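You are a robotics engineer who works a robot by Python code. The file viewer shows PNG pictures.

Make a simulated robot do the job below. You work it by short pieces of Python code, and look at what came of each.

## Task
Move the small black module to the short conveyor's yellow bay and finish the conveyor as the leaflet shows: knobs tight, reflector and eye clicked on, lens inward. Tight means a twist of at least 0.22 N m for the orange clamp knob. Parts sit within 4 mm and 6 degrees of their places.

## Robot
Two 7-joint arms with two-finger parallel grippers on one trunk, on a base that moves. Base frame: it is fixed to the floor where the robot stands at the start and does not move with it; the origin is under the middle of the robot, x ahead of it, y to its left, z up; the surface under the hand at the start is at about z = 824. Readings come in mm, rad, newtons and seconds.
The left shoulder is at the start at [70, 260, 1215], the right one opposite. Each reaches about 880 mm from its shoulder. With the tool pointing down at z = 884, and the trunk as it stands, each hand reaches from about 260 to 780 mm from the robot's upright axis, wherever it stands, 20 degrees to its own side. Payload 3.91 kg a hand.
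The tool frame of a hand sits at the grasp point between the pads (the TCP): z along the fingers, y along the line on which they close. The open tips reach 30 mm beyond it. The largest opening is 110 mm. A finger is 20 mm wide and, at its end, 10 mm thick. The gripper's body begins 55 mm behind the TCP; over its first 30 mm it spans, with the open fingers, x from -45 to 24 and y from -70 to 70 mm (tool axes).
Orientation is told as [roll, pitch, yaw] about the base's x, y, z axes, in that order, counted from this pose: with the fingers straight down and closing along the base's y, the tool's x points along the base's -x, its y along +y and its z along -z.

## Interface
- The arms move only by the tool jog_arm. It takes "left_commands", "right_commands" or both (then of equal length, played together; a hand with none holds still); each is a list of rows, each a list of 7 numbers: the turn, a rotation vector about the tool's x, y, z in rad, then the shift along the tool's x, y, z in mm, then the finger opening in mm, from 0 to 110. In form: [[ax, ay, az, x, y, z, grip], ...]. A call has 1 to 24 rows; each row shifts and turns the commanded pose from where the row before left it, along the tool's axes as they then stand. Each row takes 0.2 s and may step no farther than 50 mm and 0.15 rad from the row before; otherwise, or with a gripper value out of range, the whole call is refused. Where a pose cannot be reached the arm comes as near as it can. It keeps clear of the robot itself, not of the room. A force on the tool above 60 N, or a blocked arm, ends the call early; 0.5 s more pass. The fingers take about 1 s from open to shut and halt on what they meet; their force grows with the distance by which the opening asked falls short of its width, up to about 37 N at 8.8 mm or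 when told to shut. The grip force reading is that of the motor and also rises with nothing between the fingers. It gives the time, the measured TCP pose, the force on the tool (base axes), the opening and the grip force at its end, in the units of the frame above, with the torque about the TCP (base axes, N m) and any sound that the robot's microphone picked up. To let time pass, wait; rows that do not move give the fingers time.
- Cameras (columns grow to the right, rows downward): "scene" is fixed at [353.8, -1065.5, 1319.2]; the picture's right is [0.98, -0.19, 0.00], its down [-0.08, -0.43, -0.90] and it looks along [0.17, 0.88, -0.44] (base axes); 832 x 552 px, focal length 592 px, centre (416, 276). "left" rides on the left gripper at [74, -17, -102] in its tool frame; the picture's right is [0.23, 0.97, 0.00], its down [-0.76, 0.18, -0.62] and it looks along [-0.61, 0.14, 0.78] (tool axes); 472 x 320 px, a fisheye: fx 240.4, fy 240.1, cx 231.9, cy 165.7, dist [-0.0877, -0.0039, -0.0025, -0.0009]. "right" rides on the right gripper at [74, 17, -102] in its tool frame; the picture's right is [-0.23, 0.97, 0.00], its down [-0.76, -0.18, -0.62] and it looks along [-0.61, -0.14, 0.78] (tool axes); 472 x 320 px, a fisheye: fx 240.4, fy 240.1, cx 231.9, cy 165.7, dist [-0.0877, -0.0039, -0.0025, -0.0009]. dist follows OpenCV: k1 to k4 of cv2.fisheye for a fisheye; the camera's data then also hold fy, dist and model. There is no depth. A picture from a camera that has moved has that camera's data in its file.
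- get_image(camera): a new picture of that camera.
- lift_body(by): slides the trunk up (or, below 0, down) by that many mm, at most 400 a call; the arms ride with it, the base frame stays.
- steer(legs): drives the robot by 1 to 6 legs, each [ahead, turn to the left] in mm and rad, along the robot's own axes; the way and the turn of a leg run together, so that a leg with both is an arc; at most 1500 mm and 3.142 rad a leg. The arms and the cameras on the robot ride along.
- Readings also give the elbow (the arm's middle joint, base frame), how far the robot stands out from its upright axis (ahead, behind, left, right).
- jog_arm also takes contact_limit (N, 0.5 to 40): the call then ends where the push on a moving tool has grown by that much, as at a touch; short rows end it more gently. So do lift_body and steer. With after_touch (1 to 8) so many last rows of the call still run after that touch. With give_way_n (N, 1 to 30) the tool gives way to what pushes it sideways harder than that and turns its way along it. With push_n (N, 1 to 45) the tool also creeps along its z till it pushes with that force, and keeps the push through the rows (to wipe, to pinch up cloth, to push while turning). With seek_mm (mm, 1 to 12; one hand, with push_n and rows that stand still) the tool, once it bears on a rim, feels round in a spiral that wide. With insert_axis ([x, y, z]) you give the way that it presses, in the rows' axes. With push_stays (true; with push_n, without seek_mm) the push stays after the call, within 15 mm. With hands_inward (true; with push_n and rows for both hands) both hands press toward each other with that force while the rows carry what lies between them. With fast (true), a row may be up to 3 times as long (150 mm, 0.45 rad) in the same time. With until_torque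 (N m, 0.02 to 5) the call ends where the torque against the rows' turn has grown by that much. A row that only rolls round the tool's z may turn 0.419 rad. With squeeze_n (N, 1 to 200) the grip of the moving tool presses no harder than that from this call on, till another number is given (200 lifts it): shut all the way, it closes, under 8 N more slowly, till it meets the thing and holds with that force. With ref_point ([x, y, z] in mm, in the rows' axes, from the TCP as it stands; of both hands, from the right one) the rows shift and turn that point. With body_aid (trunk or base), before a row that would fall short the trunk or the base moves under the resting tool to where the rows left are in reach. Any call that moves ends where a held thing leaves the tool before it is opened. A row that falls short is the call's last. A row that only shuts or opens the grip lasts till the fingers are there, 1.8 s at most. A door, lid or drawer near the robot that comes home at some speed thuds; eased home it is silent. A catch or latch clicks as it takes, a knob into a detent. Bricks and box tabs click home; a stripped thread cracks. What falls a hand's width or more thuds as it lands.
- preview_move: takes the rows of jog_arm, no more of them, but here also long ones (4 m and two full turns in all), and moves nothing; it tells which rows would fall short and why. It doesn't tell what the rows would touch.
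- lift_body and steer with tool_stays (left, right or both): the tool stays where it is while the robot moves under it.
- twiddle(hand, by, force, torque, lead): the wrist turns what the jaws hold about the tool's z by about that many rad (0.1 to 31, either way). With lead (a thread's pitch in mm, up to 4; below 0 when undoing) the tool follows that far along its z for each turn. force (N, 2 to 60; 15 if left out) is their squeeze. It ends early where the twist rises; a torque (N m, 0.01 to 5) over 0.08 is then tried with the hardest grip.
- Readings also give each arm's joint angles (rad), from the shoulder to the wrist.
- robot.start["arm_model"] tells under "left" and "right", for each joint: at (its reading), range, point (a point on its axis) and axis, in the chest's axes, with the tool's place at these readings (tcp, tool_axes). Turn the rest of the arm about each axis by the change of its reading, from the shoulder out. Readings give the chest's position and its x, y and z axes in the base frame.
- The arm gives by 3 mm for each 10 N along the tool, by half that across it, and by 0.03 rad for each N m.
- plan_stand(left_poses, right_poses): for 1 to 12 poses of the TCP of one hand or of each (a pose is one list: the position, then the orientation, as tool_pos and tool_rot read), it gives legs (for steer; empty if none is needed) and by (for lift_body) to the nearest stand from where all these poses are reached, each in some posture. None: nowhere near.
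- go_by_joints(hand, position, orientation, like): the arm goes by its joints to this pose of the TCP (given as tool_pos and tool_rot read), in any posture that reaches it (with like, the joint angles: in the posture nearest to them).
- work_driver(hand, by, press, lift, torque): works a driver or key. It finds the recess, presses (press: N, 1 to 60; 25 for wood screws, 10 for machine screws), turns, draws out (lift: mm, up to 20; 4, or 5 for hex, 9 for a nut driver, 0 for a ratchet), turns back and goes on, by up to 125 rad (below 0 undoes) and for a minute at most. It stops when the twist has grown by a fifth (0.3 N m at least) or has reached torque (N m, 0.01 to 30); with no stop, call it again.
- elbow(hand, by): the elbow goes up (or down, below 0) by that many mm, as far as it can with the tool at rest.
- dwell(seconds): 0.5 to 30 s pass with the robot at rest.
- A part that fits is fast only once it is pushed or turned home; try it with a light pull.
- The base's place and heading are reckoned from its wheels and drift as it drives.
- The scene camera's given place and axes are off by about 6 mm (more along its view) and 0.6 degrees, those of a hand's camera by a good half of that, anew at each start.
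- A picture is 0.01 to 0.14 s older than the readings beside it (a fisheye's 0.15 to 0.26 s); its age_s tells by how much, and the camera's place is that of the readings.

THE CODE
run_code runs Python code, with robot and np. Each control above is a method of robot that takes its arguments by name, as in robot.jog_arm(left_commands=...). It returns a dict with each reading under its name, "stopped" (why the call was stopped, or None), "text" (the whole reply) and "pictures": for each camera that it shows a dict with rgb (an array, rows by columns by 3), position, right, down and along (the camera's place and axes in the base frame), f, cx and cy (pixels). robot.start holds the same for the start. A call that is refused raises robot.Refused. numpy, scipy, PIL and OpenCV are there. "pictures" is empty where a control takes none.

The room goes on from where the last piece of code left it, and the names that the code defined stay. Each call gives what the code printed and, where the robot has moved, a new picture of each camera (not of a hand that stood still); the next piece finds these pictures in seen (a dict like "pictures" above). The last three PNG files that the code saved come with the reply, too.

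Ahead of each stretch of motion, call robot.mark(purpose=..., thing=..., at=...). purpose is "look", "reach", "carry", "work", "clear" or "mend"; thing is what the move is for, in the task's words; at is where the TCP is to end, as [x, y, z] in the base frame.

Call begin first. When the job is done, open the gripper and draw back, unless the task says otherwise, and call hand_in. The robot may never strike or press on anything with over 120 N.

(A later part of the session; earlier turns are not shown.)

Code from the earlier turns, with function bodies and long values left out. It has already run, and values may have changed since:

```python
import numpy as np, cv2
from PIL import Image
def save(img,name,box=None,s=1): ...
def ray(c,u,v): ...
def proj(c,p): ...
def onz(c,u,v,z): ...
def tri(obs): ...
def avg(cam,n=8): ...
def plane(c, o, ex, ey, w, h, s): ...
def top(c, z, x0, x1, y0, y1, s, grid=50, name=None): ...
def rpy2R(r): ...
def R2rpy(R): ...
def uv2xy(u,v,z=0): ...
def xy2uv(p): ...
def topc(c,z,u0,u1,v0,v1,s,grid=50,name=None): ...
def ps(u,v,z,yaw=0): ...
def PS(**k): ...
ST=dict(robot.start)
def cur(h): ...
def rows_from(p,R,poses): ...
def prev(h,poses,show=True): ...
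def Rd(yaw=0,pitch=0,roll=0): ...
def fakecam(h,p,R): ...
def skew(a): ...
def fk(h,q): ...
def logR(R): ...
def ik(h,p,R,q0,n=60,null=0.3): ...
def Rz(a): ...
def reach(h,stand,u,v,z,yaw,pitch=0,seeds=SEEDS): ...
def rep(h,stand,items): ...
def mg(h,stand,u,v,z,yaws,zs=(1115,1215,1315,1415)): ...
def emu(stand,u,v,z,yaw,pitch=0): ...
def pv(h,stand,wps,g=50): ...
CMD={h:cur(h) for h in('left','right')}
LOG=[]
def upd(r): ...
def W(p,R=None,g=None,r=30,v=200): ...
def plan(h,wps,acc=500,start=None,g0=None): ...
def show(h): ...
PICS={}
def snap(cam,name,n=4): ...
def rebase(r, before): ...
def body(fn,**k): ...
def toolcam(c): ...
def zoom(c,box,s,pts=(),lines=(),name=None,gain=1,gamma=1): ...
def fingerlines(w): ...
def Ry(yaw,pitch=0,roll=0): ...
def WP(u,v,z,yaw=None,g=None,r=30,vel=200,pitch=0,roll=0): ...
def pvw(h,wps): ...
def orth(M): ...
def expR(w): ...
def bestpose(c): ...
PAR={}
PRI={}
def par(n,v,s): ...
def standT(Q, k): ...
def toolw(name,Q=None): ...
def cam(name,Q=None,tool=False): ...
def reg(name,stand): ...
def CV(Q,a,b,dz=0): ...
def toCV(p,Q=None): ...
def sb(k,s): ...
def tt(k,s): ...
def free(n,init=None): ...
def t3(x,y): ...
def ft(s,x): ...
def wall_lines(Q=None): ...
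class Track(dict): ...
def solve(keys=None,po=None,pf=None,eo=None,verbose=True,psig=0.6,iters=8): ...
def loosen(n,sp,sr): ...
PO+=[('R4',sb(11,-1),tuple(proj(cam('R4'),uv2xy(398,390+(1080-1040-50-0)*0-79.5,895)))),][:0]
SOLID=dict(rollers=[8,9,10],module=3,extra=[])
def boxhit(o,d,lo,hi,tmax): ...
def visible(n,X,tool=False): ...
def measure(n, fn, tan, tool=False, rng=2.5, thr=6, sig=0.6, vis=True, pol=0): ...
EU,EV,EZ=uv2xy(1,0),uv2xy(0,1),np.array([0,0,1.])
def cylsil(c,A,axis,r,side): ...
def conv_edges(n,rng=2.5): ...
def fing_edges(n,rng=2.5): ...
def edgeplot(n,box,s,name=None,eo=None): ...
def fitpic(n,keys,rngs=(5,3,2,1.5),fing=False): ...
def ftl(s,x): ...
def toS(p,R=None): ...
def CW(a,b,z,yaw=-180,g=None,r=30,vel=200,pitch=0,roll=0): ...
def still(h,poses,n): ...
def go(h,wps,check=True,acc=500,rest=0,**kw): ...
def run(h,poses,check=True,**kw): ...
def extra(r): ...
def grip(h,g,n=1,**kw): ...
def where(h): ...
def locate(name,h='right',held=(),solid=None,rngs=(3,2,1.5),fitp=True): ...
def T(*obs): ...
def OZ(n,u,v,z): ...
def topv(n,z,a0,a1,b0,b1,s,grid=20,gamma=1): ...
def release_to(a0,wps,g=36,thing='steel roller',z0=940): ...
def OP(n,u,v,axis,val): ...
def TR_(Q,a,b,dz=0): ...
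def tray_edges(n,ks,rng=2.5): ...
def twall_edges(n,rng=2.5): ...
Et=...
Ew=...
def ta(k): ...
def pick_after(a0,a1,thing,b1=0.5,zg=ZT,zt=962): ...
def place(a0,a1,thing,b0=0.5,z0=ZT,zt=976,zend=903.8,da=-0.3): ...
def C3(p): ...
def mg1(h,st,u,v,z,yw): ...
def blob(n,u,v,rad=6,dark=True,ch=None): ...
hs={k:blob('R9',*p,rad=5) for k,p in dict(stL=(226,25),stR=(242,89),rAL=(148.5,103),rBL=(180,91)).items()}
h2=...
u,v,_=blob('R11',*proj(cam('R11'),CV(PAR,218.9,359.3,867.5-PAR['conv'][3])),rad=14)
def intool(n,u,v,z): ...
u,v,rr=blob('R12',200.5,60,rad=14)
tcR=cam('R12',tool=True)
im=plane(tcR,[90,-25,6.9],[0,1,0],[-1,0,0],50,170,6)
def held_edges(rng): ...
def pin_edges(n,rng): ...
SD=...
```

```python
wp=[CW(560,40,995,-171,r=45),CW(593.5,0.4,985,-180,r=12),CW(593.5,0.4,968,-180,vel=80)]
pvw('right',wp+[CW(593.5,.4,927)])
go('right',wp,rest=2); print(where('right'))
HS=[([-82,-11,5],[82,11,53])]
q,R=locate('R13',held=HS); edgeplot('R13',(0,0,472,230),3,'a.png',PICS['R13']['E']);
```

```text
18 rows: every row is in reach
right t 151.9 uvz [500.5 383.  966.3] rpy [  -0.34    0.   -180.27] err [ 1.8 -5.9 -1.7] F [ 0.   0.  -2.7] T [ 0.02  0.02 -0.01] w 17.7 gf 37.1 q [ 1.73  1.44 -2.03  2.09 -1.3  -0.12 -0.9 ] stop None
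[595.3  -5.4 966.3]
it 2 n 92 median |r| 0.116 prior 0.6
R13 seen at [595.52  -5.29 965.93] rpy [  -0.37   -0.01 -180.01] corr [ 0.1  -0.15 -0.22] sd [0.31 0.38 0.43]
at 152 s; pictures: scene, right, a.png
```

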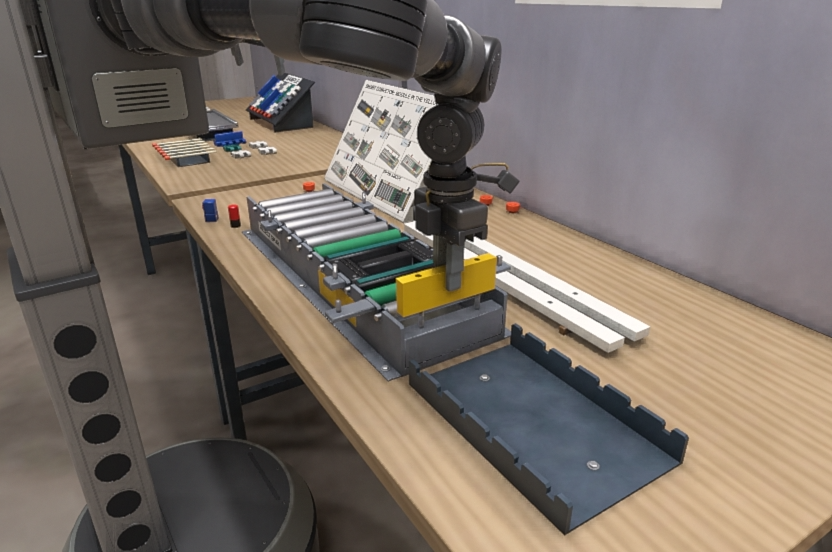

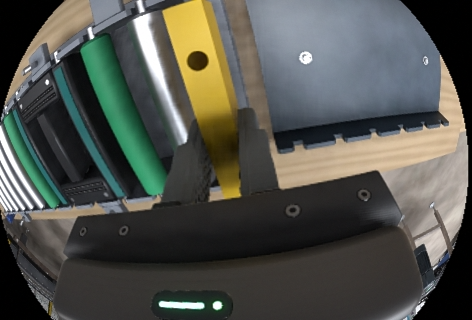

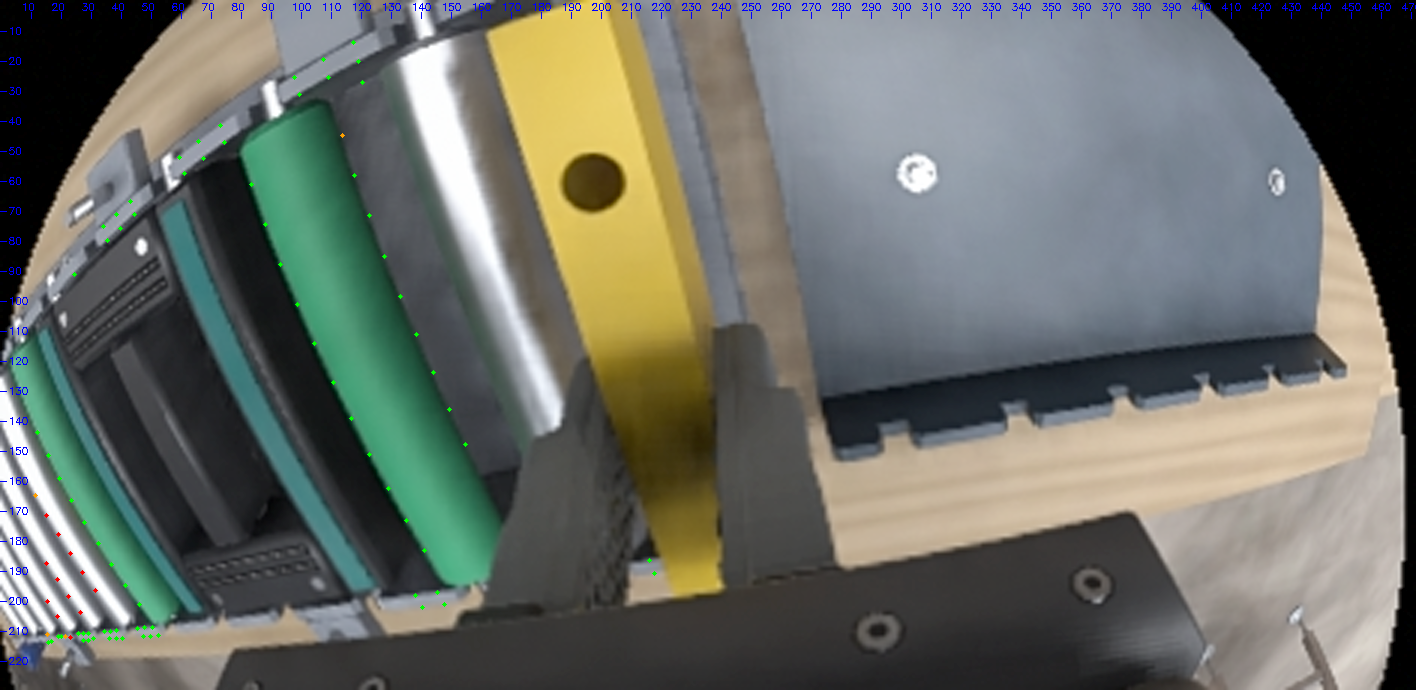

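```python
def sync(name):
    h=PICS[name]['hand']; CMD[h]=toS(*toolw(name))
sync('R13')
go('right',[CW(593.6,0.4,962,vel=25,r=2),CW(593.6,0.4,926.5,vel=20)],contact_limit=6); print(where('right'))
```

```text
| stopped in row 2 (right hand): the force on the tool changed by as much as was asked; the commanded pose now lies on the row's line, as far along as the tool got
right t 152.8 uvz [500.4 383.9 966.5] rpy [  -0.4     0.   -180.27] err [0. 0. 0.] F [-0.6 -0.3 -1.3] T [ 0.02 -0.02  0.  ] w 17.7 gf 36.8 q [ 1.73  1.44 -2.02  2.09 -1.3  -0.12 -0.9 ] stop stopped in row 2 (right hand): the force on the tool changed by as much as was asked; the commanded pose now lies on the row's line, as far along as the tool got
[595.2  -4.6 966.5]
at 153 s; pictures: scene
```

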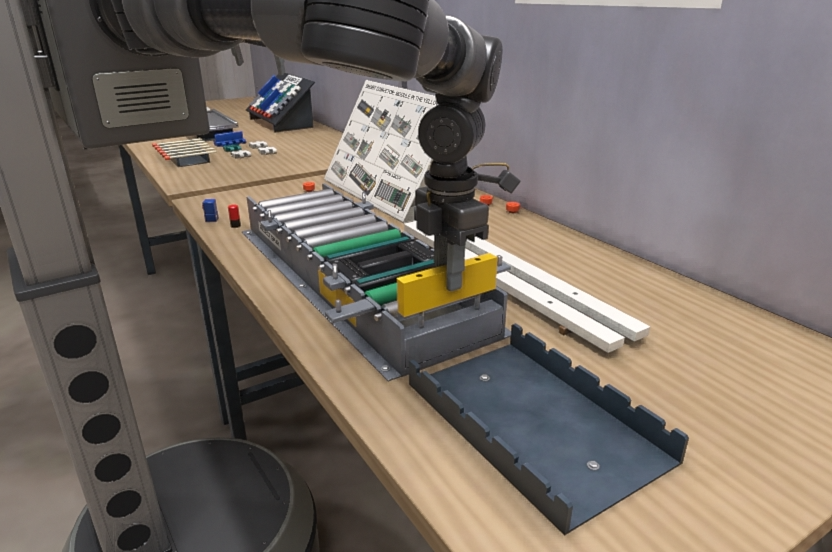

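```python
S2=snap('scene','S2',6); reg('S2',1)
zoom(cam('S2'),(380,240,520,350),9,name='a.png',gamma=.8)
print(LOG[-1]['text'])
q,R=locate('R14',held=HS); u,v,rr=blob('R14',196.8,60.4,rad=14); print(u,v,rr)
```

```text
time_s: 152.8
left_tool_pos: [268.7, 587.5, 1157.3]
left_tool_rot: [0.178, -0.471, 0.98]
left_force: [1.0, -0.9, 0.8]
left_ft_torque: [-0.01, 0.0, 0.01]
left_gripper_width: 109.8
left_grip_force: 0.1
left_joint angles: [2.416, 0.799, -2.433, 2.286, -1.382, -0.098, -2.812]
left_elbow: [71.8, 587.2, 1494.2]
right_tool_pos: [538.0, -329.1, 966.5]
right_tool_rot: [-0.007, 0.0, -2.779]
right_force: [-0.5, 0.4, -1.3]
right_ft_torque: [-0.01, -0.03, 0.0]
right_gripper_width: 17.7
right_grip_force: 36.8
right_joint angles: [1.728, 1.438, -2.021, 2.089, -1.299, -0.122, -0.897]
right_elbow: [412.6, -515.0, 1297.1]
right joints allow a turn about the tool's z of: [3.84, -2.094]
trunk travel left (down, up): [-810.0, 130.0]
robot x, y, heading: [26.2, 8.9, 0.407]
stands out: [507.0, 284.0, 596.0, 704.0]
chest position: [28.4, 4.9, 1299.8]
chest axes: [[0.9184, 0.3957, -0.0001], [-0.3957, 0.9184, 0.0007], [0.0003, -0.0006, 1.0]]
stopped in row 2 (right hand): the force on the tool changed by as much as was asked; the commanded pose now lies on the row's line, as far along as the tool got
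it 2 n 92 median |r| 0.116 prior 0.7
R14 seen at [595.16  -4.33 965.95] rpy [  -0.45   -0.01 -180.04] corr [-0.23  0.18 -0.48] sd [0.3  0.4  0.56]
197.2687059727484 60.54462126601793 10.2741885976138
at 153 s; pictures: a.png
```

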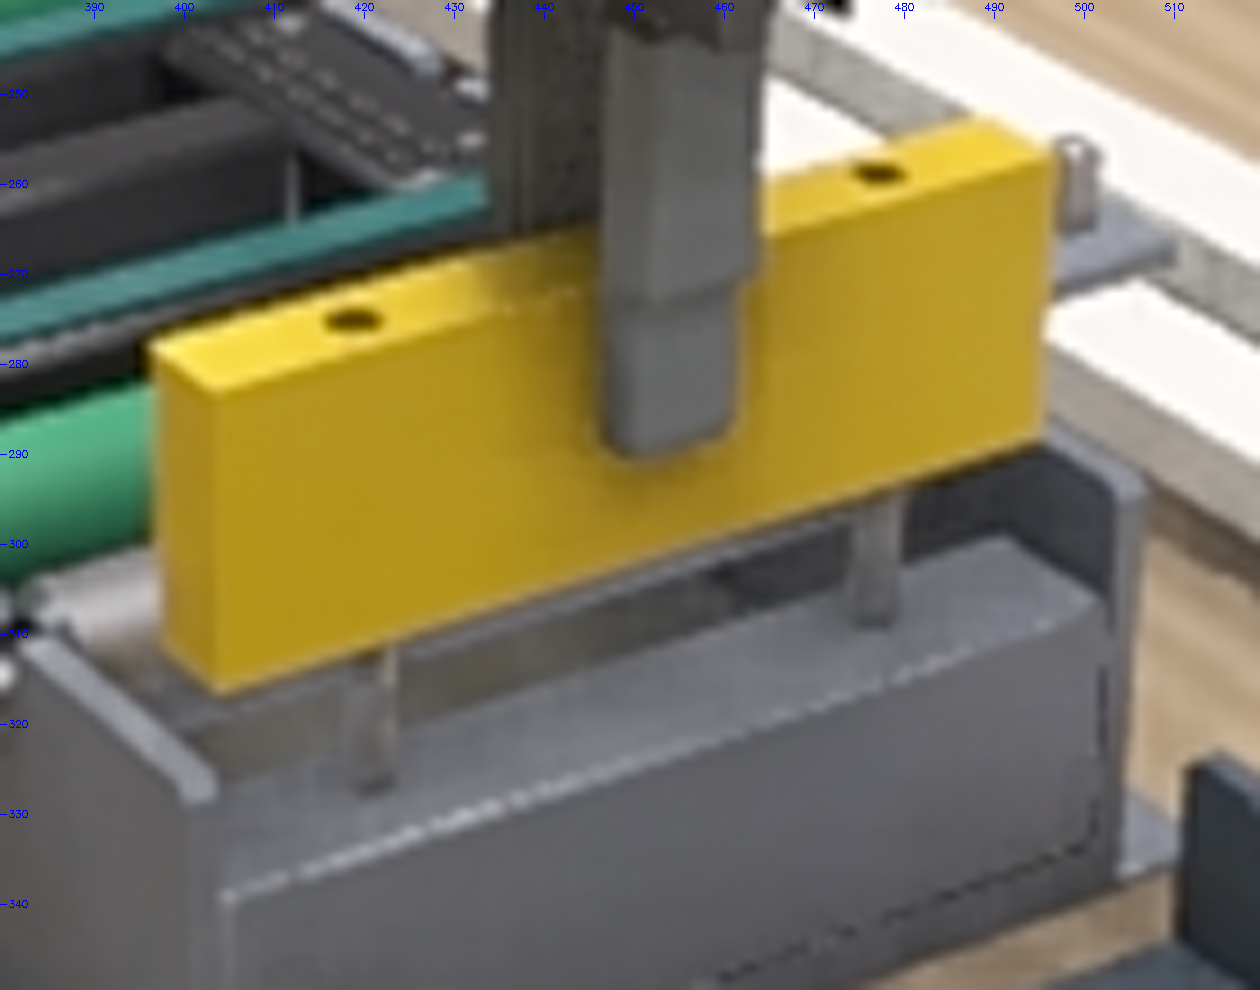

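```python
sync('R14')
go('right',[CW(594.9,-3.5,969.5,vel=25,r=2),CW(593.6,0.4,969,vel=25)],rest=1); print(where('right'))
go('right',[CW(593.6,0.4,932,vel=20)],contact_limit=6); print(where('right'))
```

```text
right t 153.6 uvz [498.3 387.9 969.5] rpy [   0.4     0.06 -180.45] err [-0.5 -0.9  0.5] F [ 0.1 -0.3 -2.1] T [-0.02  0.01 -0.01] w 17.7 gf 37.4 q [ 1.73  1.42 -2.02  2.09 -1.31 -0.13 -0.87] stop None
[593.1  -0.5 969.5]
  | stopped in row 10 (right hand): the force on the tool changed by as much as was asked; the commanded pose now lies on the row's line, as far along as the tool got
right t 156.4 uvz [496.6 389.2 933.2] rpy [   0.23    0.17 -180.39] err [0. 0. 0.] F [-1.  -0.5 -2.9] T [-0.03  0.   -0.03] w 17.7 gf 37.0 q [ 1.63  1.39 -2.05  2.04 -1.19 -0.18 -0.92] stop stopped in row 10 (right hand): the force on the tool changed by as much as was asked; the commanded pose now lies on the row's line, as far along as the tool got
[591.4   0.7 933.2]
at 156 s; pictures: scene, right
```

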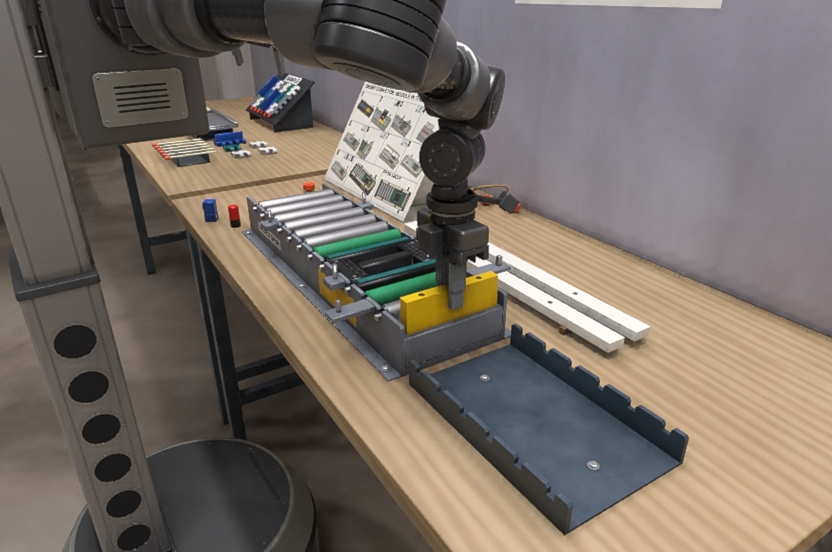

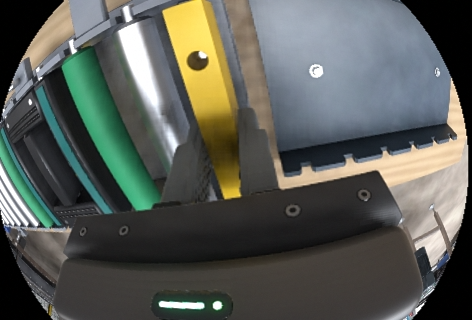

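```python
def crop(n,p,half=22,s=7,pts=(),lines=(),gamma=.8):
    c=cam(n); u,v=proj(c,p); Hh,Ww=c['rgb'].shape[:2]
    x0=int(np.clip(u-half,0,Ww-2*half)); y0=int(np.clip(v-half,0,Hh-2*half))
    im=zoom(c,(x0,y0,x0+2*half,y0+2*half),s,pts=pts,lines=lines,gamma=gamma); cv2.putText(im,n,(im.shape[1]-40,im.shape[0]-6),0,.5,(255,0,0),1); return im
def PZ(a,b,z): p=CV(PAR,a,b,0).copy(); p[...,2]=z; return p
rows=[]
for (a,b),ns in[((125,105),('R0','R1','R4','R9','S1')),((125,-105),('R0','L0','R4','R9','S1')),((425,105),('R0','R1','R8','R13','S1')),((425,-105),('R0','R1','L0','R13','S1'))]:
    rows.append(np.hstack([crop(n,PZ(a,b,912)) for n in ns]))
Image.fromarray(np.vstack(rows)).save('a.png')
```

```text
at 156 s; pictures: a.png
```

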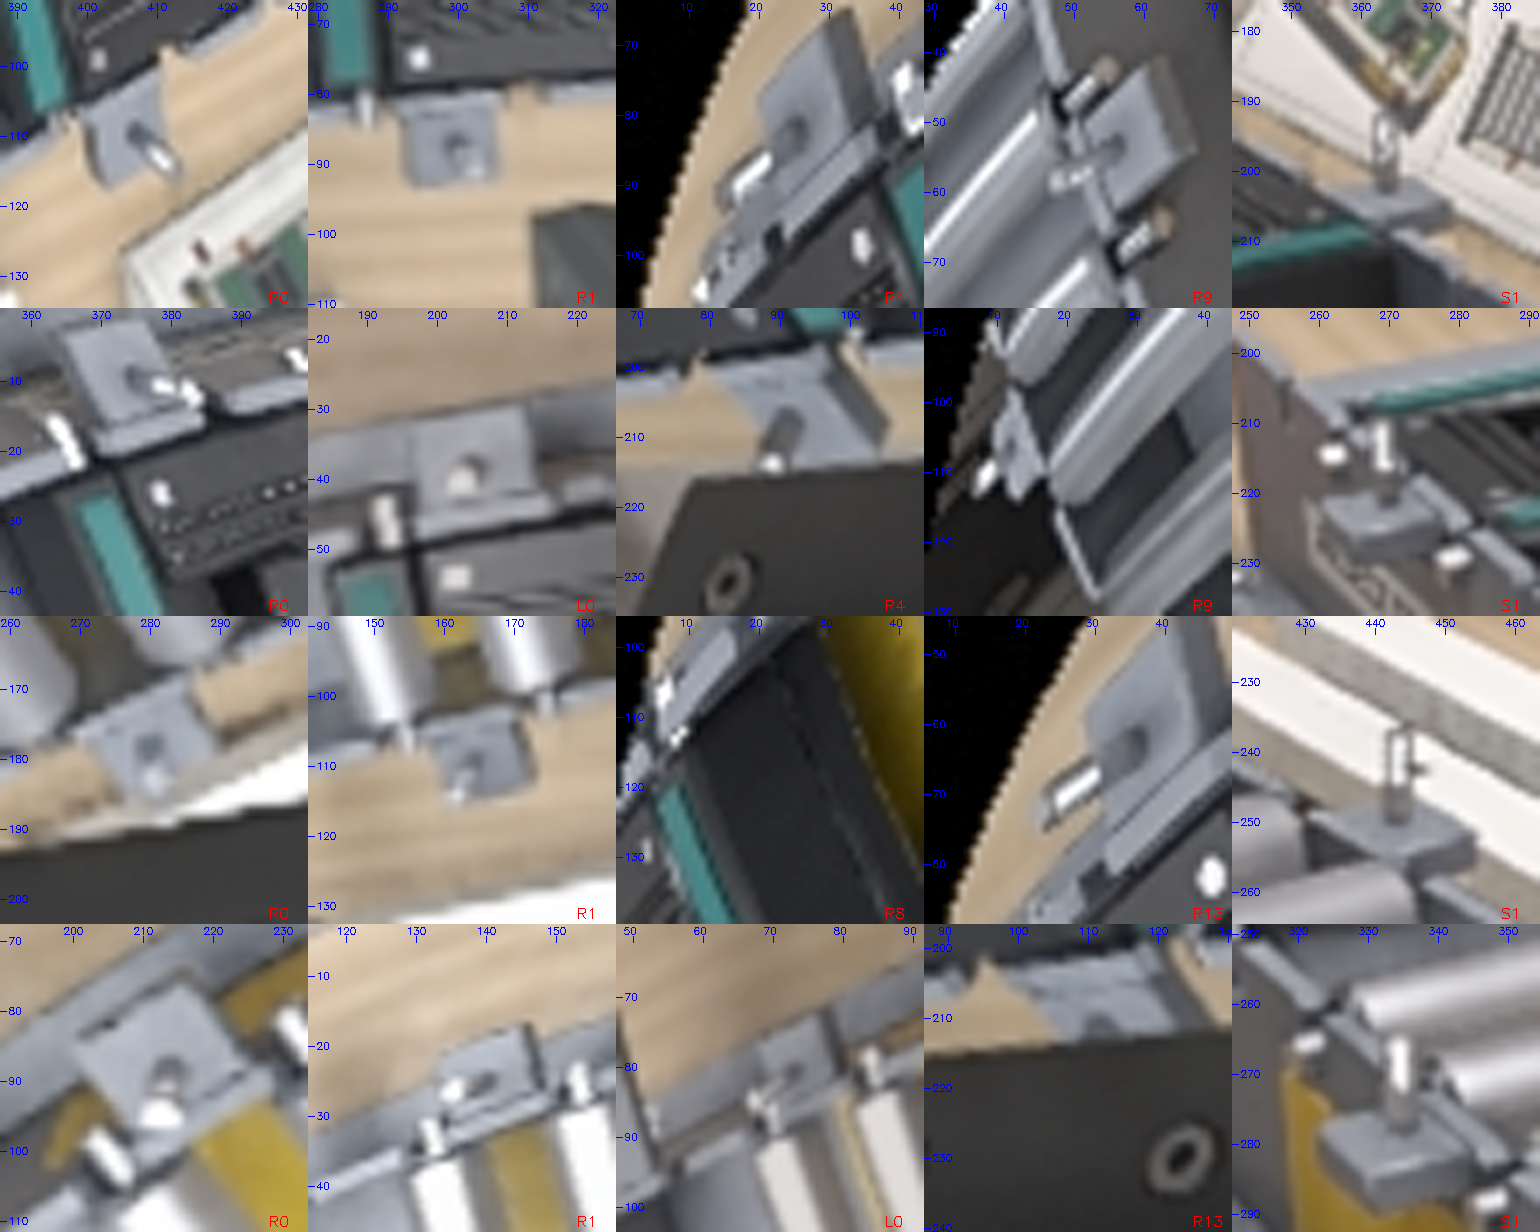

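```python
par('stud',[125,425,105,0,30],[2,2,3,1,5])
def sp(i,s,top): return lambda Q:CV(Q,Q['stud'][i],s*Q['stud'][2],Q['stud'][4 if top else 3])
D={(0,1,0):[('R0',407.5,110),('R1',300.3,87.7),('R4',25.5,83),('R9',56.3,54),('S1',363.8,202.5)],
(0,1,1):[('R0',412.3,115),('R1',303,90.7),('R4',15.5,91.5),('R9',47.5,59),('S1',363.3,192.3)],
(1,1,0):[('R0',279.7,178),('R1',164.7,109.3),('R13',35.5,63.3),('S1',443.6,249.7)],
(1,1,1):[('R0',280.7,185),('R1',161.7,114),('R13',23.5,72.7),('S1',443.4,236.5)],
(1,-1,0):[('R0',213.5,89),('R1',140,25),('L0',73,80.3),('S1',335,277.7),('R13',111.3,211.5)],
(1,-1,1):[('R0',212.5,95),('R1',134.7,26.5),('S1',334.3,265)],
(0,-1,0):[('R0',375,9.3),('L0',204.7,38.7),('R4',91.3,208),('S1',269.5,220.5)],
(0,-1,1):[('R0',383.3,12.3),('L0',203.5,40.5),('S1',269,210)]}
PS_=[(n,sp(*k),(u,v)) for k,l in D.items() for n,u,v in l]
par('pinz',[-23,7.5],[2,2])
def pp(j,t): return lambda Q:CV(Q,Q['pins'][0],Q['pins'][j],Q['pinz'][t])
PS_+=[('S1',pp(2,0),(420.8,326.3)),('S1',pp(1,0),(476.6,307.8)),('R8',pp(1,0),(89.5,86)),('R8',pp(2,0),(132.7,174.5)),('R8',pp(1,1),(70.3,102.5)),('R8',pp(2,1),(122.7,196.7)),('R7',pp(1,1),(422.7,39.3)),('R7',pp(1,0),(405,31.5)),('R7',pp(2,0),(406,114.5))]
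def kp(a,b,z): return lambda Q:CV(Q,a,b,z-Q['conv'][3])
def cent(n,p,rad): return blob(n,*proj(cam(n),p),rad=rad)[:2]
print([np.round(blob('S1',*p,rad=3),2) for p in[(484.5,207.3),(511,221),(469,236.7),(575.5,293),(550,302)]])
for k,p in dict(stL=(484.5,207.3),stR=(511,221),rBL=(469,236.7)).items():
    PS_+=[('S1',free(k),blob('S1',*p,rad=3)[:2]),('R9',free(k),hs[k][:2]),('R10',free(k),h2[k][:2])]+[o for o in PO if o[0] in('R1','R2') and o[1](PAR) is PAR[k]]
sd=solve(['stud','cam_scene','pinz','stL','stR','rBL'],po=PS_,pf=[],eo=[],iters=20); print({k:(PAR[k],sd[k]) for k in('stud','cam_scene','pinz')})
print([(n,(proj(cam(n),fn(PAR))-uv).round(1).tolist()) for n,fn,uv in PS_])
for k,p in dict(rBL=(469,236.7),rBR=(575.5,293),rAR=(550,302)).items(): print(k,OZ('S1',*blob('S1',*p,rad=3)[:2],845.7))
print('stop foot',OP('S1',516,247.5,1,341), 'stop top',OP('S1',516.5,226,1,341))
Image.fromarray(np.vstack([topv(n,845.7,130,780,160,300,2.3,grid=50) for n in('R1','R9','S1')])).save('a.png')
```

```text
[array([485.18, 205.14,   1.52]), array([510.49, 221.67,   1.32]), array([468.66, 236.59,   1.46]), array([574.89, 292.98,   1.66]), array([549.64, 301.72,   1.7 ])]
it 4 n 114 median |r| 0.284 prior 7.8
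{'stud': (array([124.849, 425.521, 103.673,   1.169,  24.108]), array([0.381, 0.326, 0.215, 0.358, 0.442])), 'cam_scene': (array([-7.767,  6.107, -5.191, -0.002,  0.009, -0.009]), array([2.146, 2.035, 2.819, 0.002, 0.003, 0.002])), 'pinz': (array([-22.666,   8.408]), array([0.442, 0.442]))}
[('R0', [-0.5, -0.4]), ('R1', [-0.7, -0.8]), ('R4', [-0.0, -0.3]), ('R9', [-0.7, -0.0]), ('S1', [-0.2, -0.3]), ('R0', [0.7, 0.3]), ('R1', [-0.6, -0.2]), ('R4', [-0.4, -0.3]), ('R9', [0.1, -0.8]), ('S1', [-0.2, -0.4]), ('R0', [0.0, 0.0]), ('R1', [-0.4, -0.2]), ('R13', [0.3, 0.1]), ('S1', [-0.5, -0.7]), ('R0', [0.9, 1.5]), ('R1', [0.0, -0.4]), ('R13', [-0.6, -0.6]), ('S1', [-0.2, 0.4]), ('R0', [0.0, -0.1]), ('R1', [-0.4, 0.4]), ('L0', [-0.0, 0.5]), ('S1', [0.4, -0.3]), ('R13', [1.1, -0.0]), ('R0', [-0.1, -0.5]), ('R1', [0.8, -0.0]), ('S1', [0.1, -0.7]), ('R0', [-0.1, 0.6]), ('L0', [0.5, -0.1]), ('R4', [0.0, -0.5]), ('S1', [0.8, 0.6]), ('R0', [-1.0, -0.9]), ('L0', [0.2, -0.2]), ('S1', [-0.1, 0.2]), ('S1', [-0.2, 0.4]), ('S1', [-0.2, 0.4]), ('R8', [-0.4, 0.7]), ('R8', [-0.3, 0.7]), ('R8', [-0.1, -0.4]), ('R8', [-0.0, 0.7]), ('R7', [-0.5, -0.4]), ('R7', [-0.3, -0.2]), ('R7', [-0.9, 0.1]), ('S1', [-0.3, 0.8]), ('R9', [0.0, 0.1]), ('R10', [-0.1, -0.1]), ('R2', [0.4, 0.1]), ('R1', [0.1, 0.9]), ('S1', [0.7, -0.5]), ('R9', [-0.1, 0.1]), ('R10', [-0.2, -0.4]), ('R2', [-0.4, 0.3]), ('R1', [-0.2, 0.3]), ('S1', [0.3, -0.0]), ('R9', [-0.1, 0.0]), ('R10', [-0.1, -0.1]), ('R2', [-0.1, 0.0]), ('R1', [-0.1, 0.1])]
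rBL [299.  255.8 845.7]
rBR [599.5 255.4 845.7]
rAR [599.2 198.  845.7]
stop foot [351.8 341.  820. ] stop top [348.6 341.  867.2]
at 156 s; pictures: a.png
```

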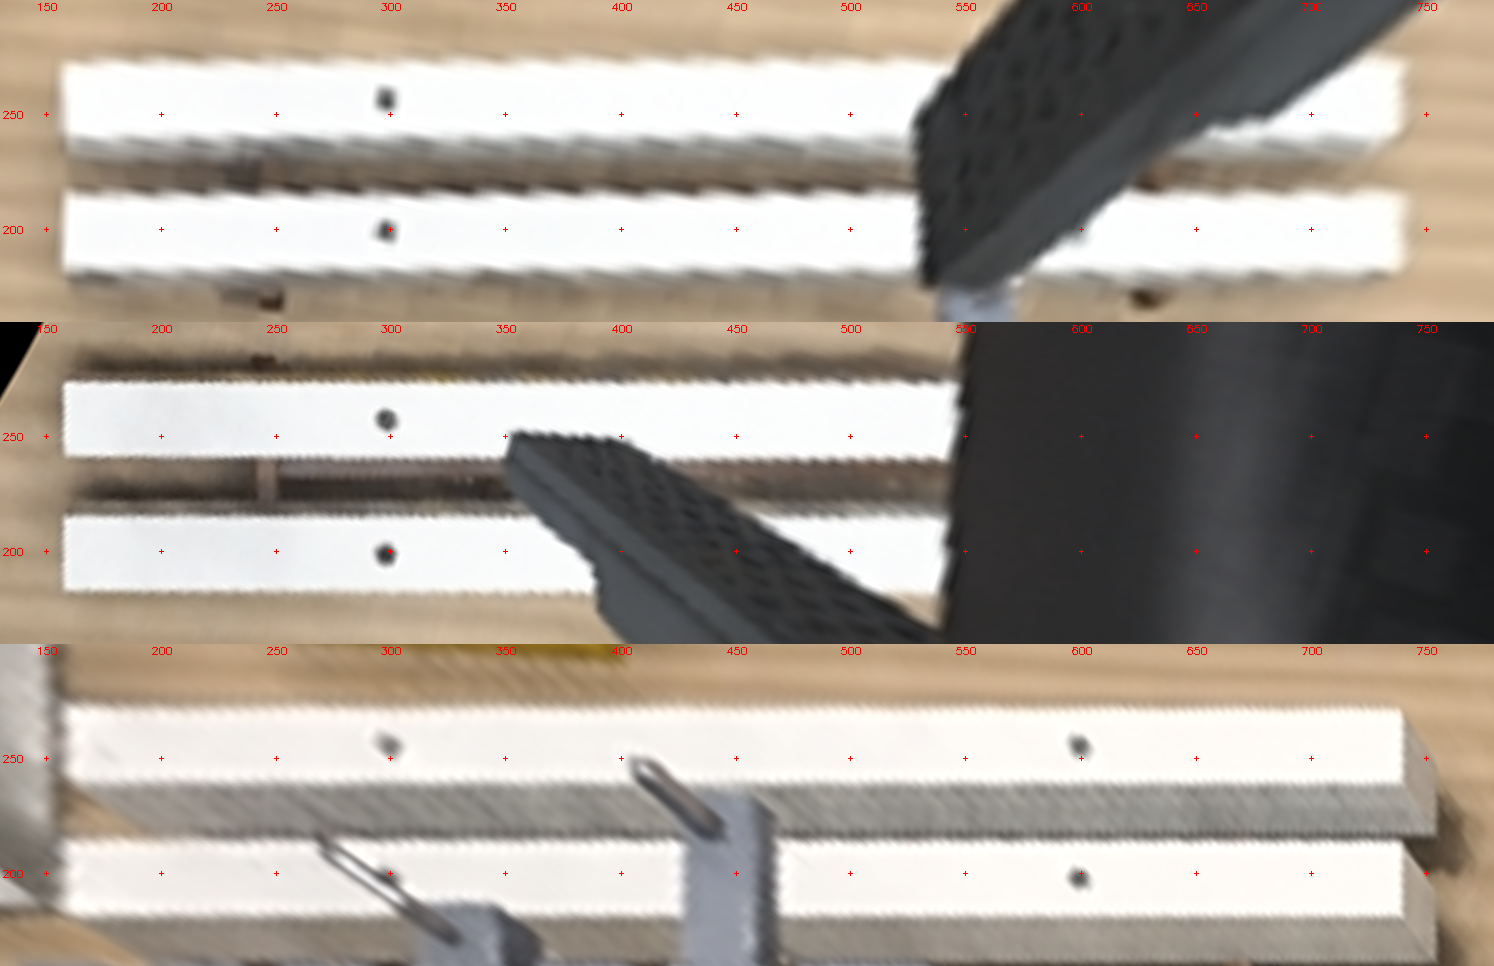

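```python
robot.mark(purpose='clear',thing='yellow end stop',at=CW(592,0,975)['p'].tolist())
grip('right',32,1)
SOLID['extra']=[([584,-81,-22],[603,81,29])]
robot.mark(purpose='reach',thing='white guide rail',at=CW(448,256.7,864)['p'].tolist())
wp=[CW(592,0.5,958,vel=100,r=4),CW(592,0.5,985,g=43,r=20),CW(448,256.7,975,-90,r=35),CW(448,256.7,925,-90)]
pvw('right',wp+[CW(448,256.7,864,-90)])
go('right',wp,rest=2); print(where('right'))
locate('R15'); edgeplot('R15',(0,0,472,230),3,'a.png',PICS['R15']['E'])
Image.fromarray(topv('R15',845.7,330,680,160,300,4,grid=50)).save('b.png')
S3=snap('scene','S3',6); reg('S3',1); zoom(cam('S3'),(380,240,520,350),8,name='c.png',gamma=.8);
```

```text
right t 156.9 uvz [496.6 389.4 933.1] rpy [   0.23    0.17 -180.39] err [-0.   0.2 -0.1] F [0.8 0.3 0.9] T [-0.01 -0.03  0.  ] w 32.9 gf 0.0 q [ 1.63  1.39 -2.05  2.04 -1.19 -0.18 -0.92] stop None
20 rows: every row is in reach
right t 161.1 uvz [355.4 645.5 926.1] rpy [ -0.23   0.06 -90.26] err [ 0.3 -0.7  1.1] F [-0.6  0.3  0.4] T [-0.04  0.01  0.  ] w 42.7 gf 0.0 q [ 1.6   0.59 -2.08  1.19 -1.11  0.2  -2.46] stop None
[448.3 256.  926.1]
it 1 n 42 median |r| 0.087 prior 0.4
R15 seen at [447.94 256.68 926.47] rpy [ -0.3    0.1  -89.78] corr [-0.52  0.35  0.03] sd [0.85 1.07 0.88]
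at 161 s; pictures: scene, right, a.png, b.png, c.png
```

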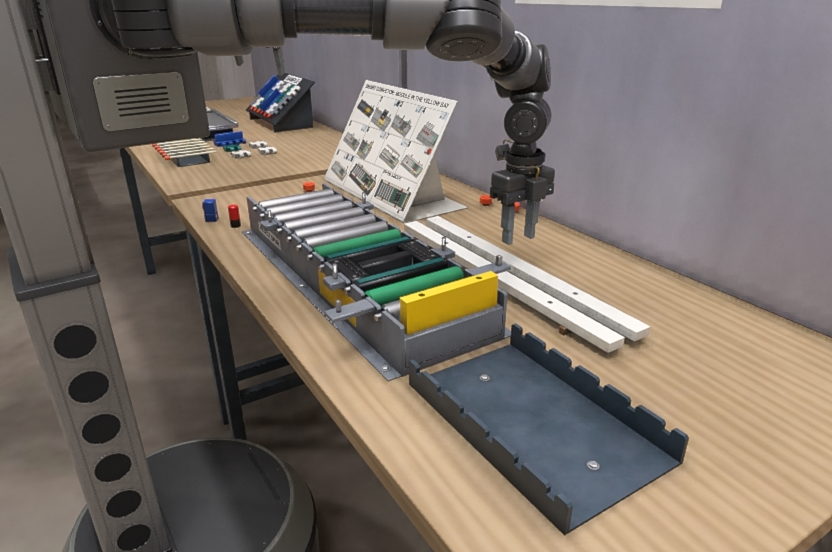

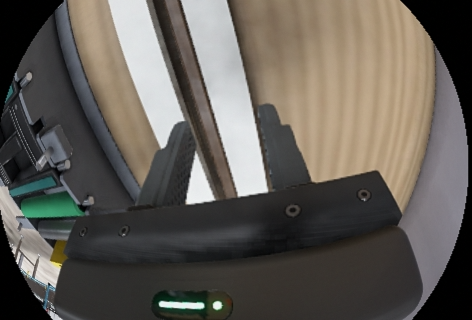

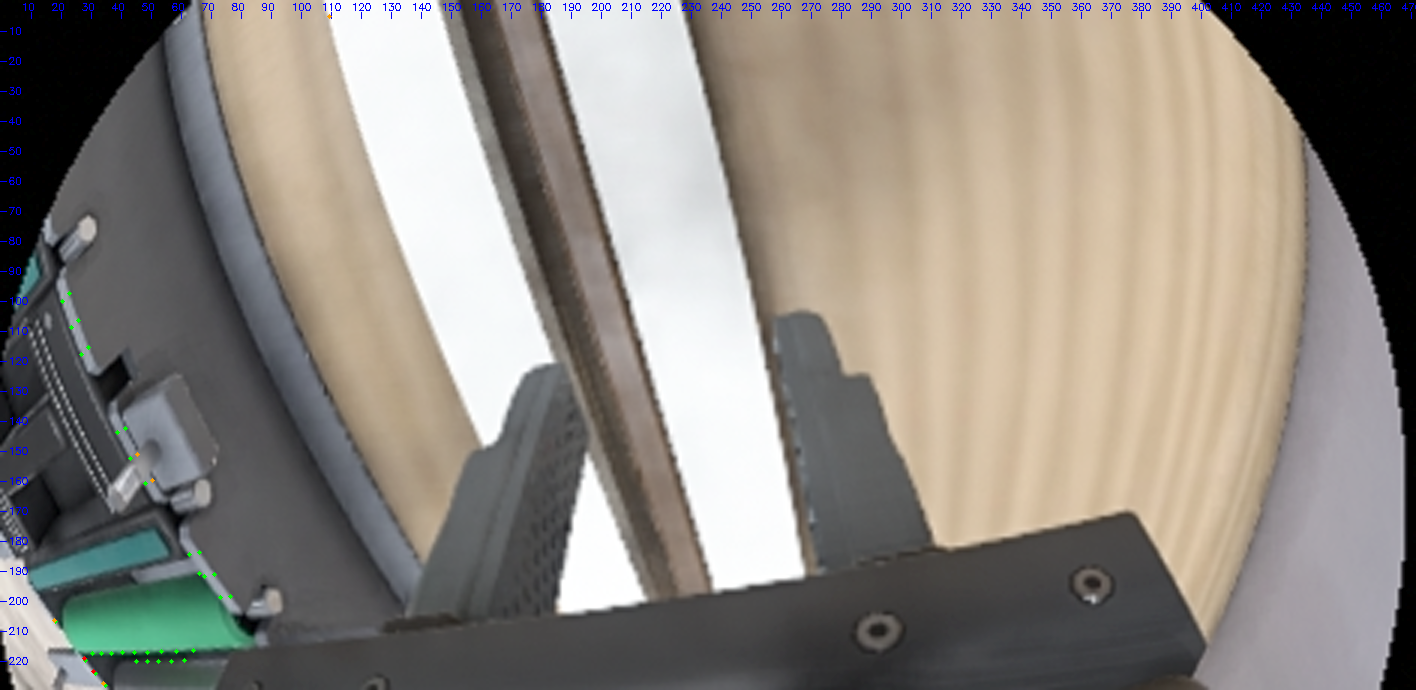

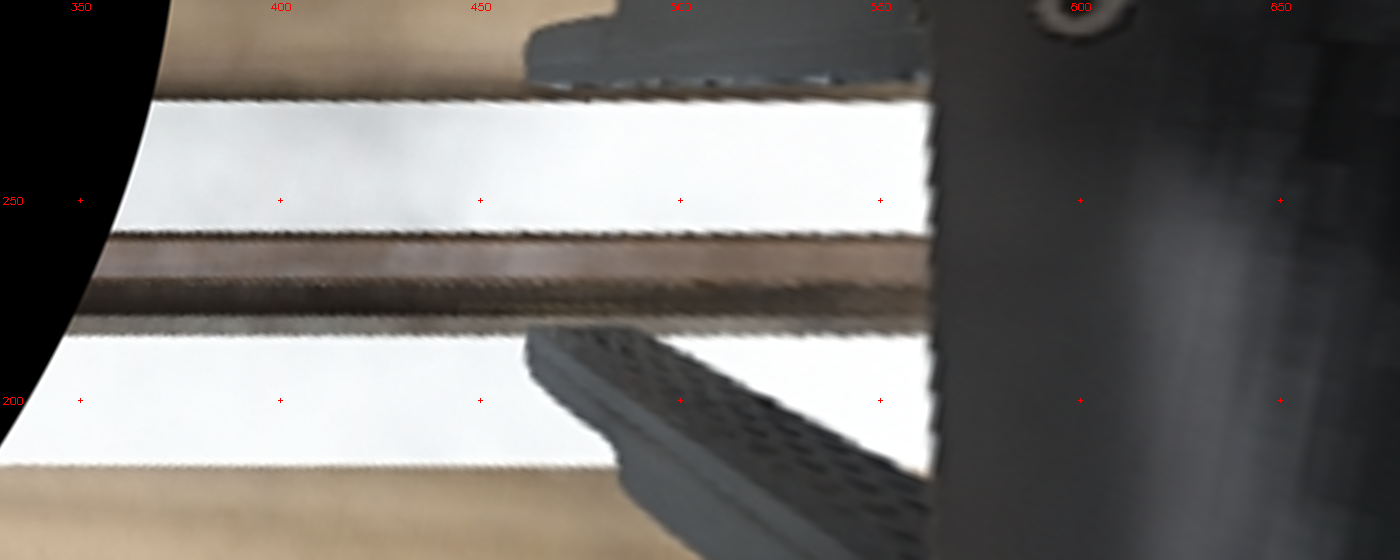

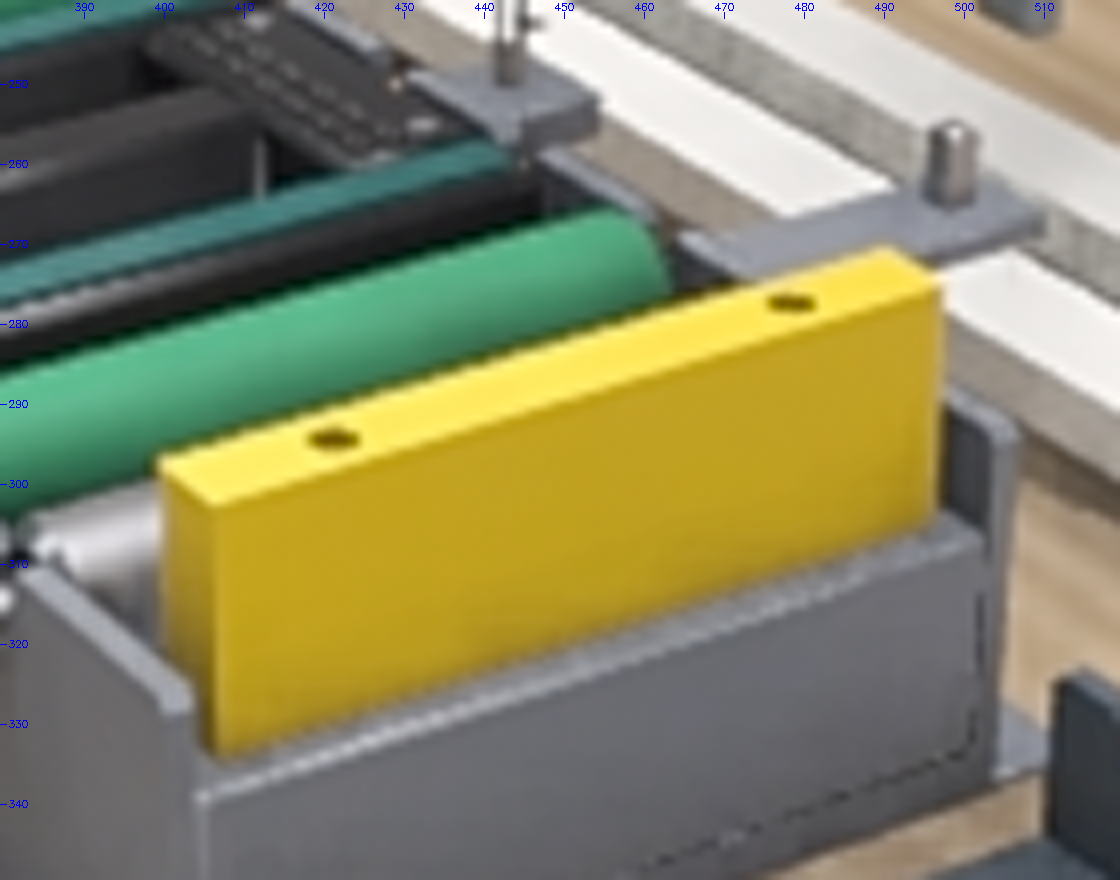

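```python
sync('R15')
go('right',[CW(448.2,258.1,885,-90,vel=80)]); go('right',[CW(448.2,258.1,864,-90,vel=25)],contact_limit=6); print(where('right'))
assert not ST['stopped']
grip('right',0,3)
HRL=[([-292,-18,16],[292,18,35])]
locate('R16',held=HRL)
par('held_rail',[0,0,16,18],[1,.01,1,1.5])
def hrail(n,rng=2):
    xs=np.arange(18,72,6.); E=[]
    for s in(1,-1): E+=measure(n,lambda Q,c,s=s:np.c_[xs,Q['held_rail'][0]+s*Q['held_rail'][2]+xs*Q['held_rail'][1],np.full(len(xs),Q['held_rail'][3])],[1,0,0],True,rng,sig=.3)
    return E
for rng in(3,2): E=hrail('R16',rng); sd=solve(['held_rail'],po=[],pf=[],eo=E)
print(PAR['held_rail'],sd); edgeplot('R16',(0,0,472,230),3,'a.png',E+PICS['R16']['E']);
```

```text
right t 162.3 uvz [356.6 647.1 885.1] rpy [  0.11  -0.17 -90.72] err [ 1.3 -0.5  0.1] F [ 0.2 -0.2  0.5] T [-0.01 -0.02 -0.02] w 42.7 gf 0.1 q [ 1.51  0.56 -2.09  1.11 -1.04  0.18 -2.47] stop None
right t 163.9 uvz [356.5 646.8 863.5] rpy [  0.11  -0.17 -90.72] err [ 1.2 -0.8 -0.5] F [-0.7  0.5 -0.4] T [-0.01  0.    0.  ] w 42.7 gf 0.0 q [ 1.47  0.54 -2.1   1.07 -1.01  0.18 -2.48] stop None
[449.4 257.3 863.5]
right t 164.8 uvz [356.3 647.1 863.4] rpy [  0.11  -0.17 -90.72] err [ 1.  -0.5 -0.6] F [-0.9 -0.4  0.5] T [-0.02  0.02 -0.01] w 31.6 gf 36.3 q [ 1.47  0.54 -2.1   1.07 -1.01  0.19 -2.48] stop None
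it 4 n 9 median |r| 0.478 prior 0.1
R16 seen at [448.98 257.97 862.99] rpy [  0.13  -0.15 -90.3 ] corr [-0.06  0.29 -0.34] sd [1.32 1.42 0.69]
it 3 n 18 median |r| 0.047 prior 0.3
it 1 n 18 median |r| 0.043 prior 0.3
[-0.19  -0.004 16.285 17.833] {'held_rail': array([0.272, 0.002, 0.199, 1.422])}
at 165 s; pictures: scene, right, a.png
```

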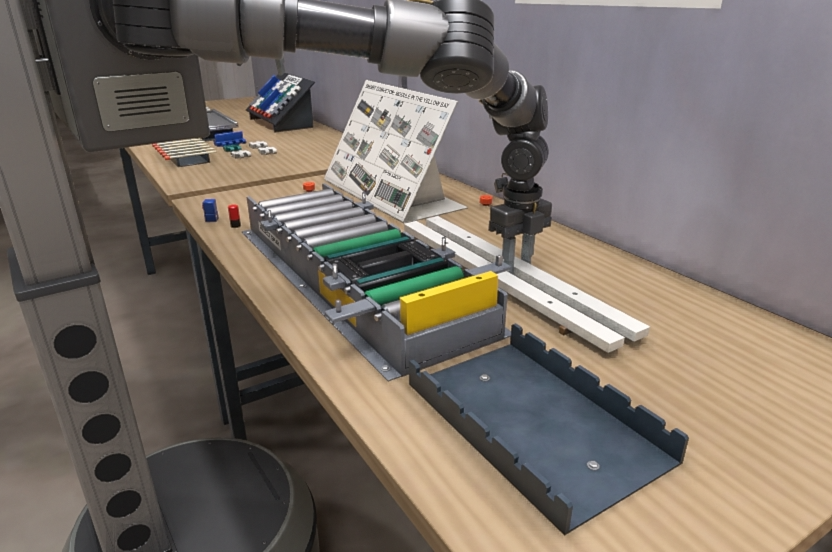

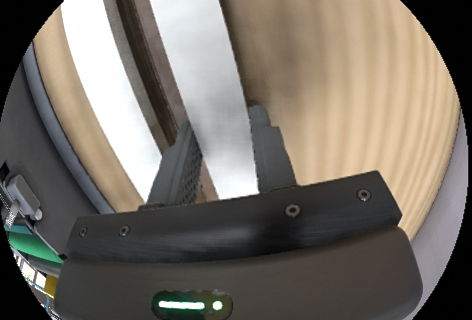

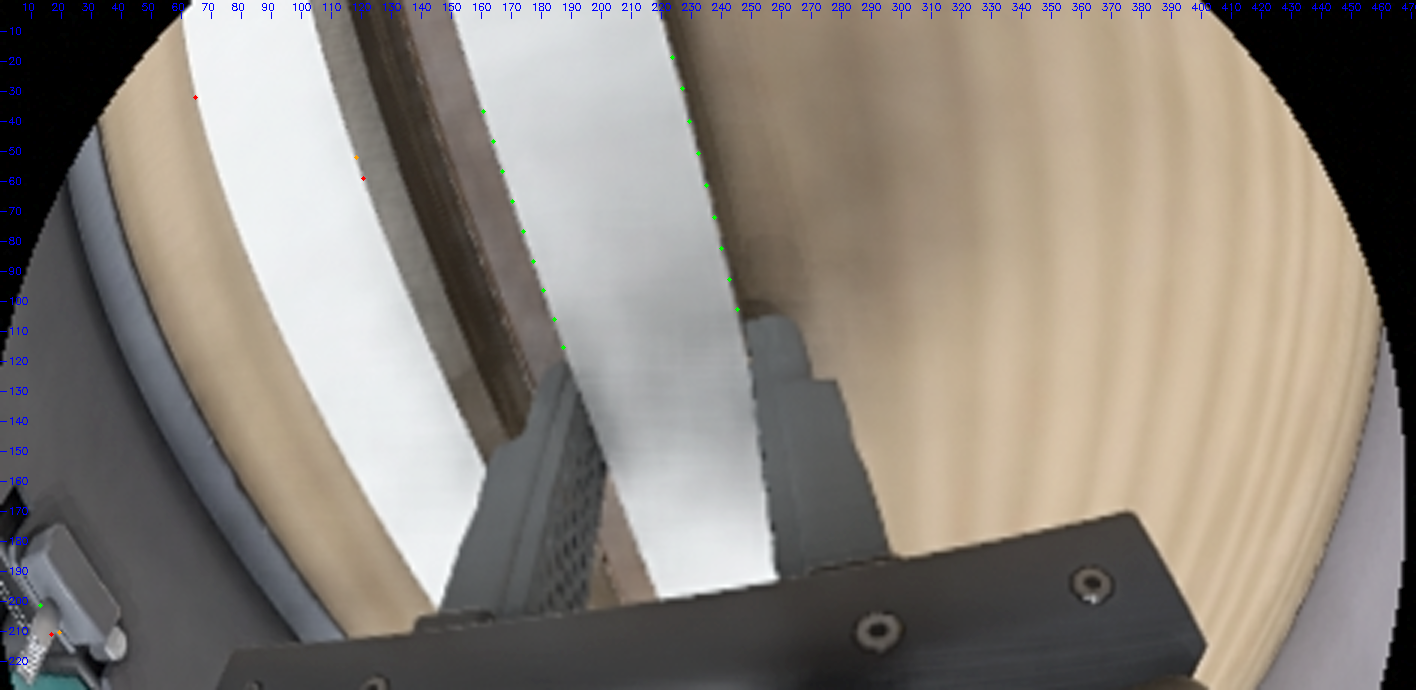

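```python
robot.mark(purpose='carry',thing='white guide rail',at=CW(276,103.7,932)['p'].tolist())
wp=[CW(448.2,258.1,885,-90,vel=70,r=3),CW(448.2,258.1,975,-90,vel=150,r=40),CW(275.5,103.7,978,-90,vel=170,r=12),CW(275.5,103.7,962,-90,vel=70)]
pvw('right',wp+[CW(276,103.7,930,-90)])
go('right',wp,rest=3,acc=350); print(where('right'))
def railcheck(n,sn,xc):
    q,R=locate(n,held=HRL)
    for rng in(3,2): E=hrail(n,rng); sd=solve(['held_rail'],po=[],pf=[],eo=E,verbose=False)
    hr=PAR['held_rail']; print('in hand',hr); p,R=toolw(n)
    H=[p+R@np.array([xc+x,hr[0]+hr[1]*(xc+x),hr[3]]) for x in(150,-150)]; print('holes by hand camera',[C3(h) for h in H])
    snap('scene',sn,6); reg(sn,1)
    for h in H:
        u,v,_=blob(sn,*proj(cam(sn),h),rad=3); print(' scene',OZ(sn,u,v,h[2]),(proj(cam(sn),h)-[u,v]).round(2))
    edgeplot(n,(0,0,472,230),3,'a.png',E+PICS[n]['E']); return H
H=railcheck('R17','S4',0.8)
zoom(cam('S4'),(310,160,510,290),7,name='b.png',pts=H,gamma=.9);
```

```text
16 rows: every row is in reach
right t 168.5 uvz [182.2 494.7 960.3] rpy [  0.11  -0.17 -90.72] err [ 0.8  0.2 -1.7] F [-0.3 -0.7 -2.8] T [ 0.02  0.   -0.01] w 31.6 gf 37.4 q [ 1.66  0.48 -1.99  1.98 -1.2  -0.07 -1.62] stop None
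[276.3 103.9 960.3]
it 1 n 71 median |r| 0.184 prior 1.2
R17 seen at [274.97 103.37 960.33] rpy [  0.07  -0.2  -90.4 ] corr [-1.33 -0.56  0.34] sd [0.79 0.59 0.69]
in hand [-0.007 -0.006 16.358 17.88 ]
holes by hand camera [array([124.2, 103.6, 941.9]), array([424.2, 103.2, 943. ])]
 scene [121.5 104.7 941.9] [0.13 0.41]
 scene [424.2 102.9 943. ] [ 0.11 -0.03]
at 169 s; pictures: scene, right, a.png, b.png
```

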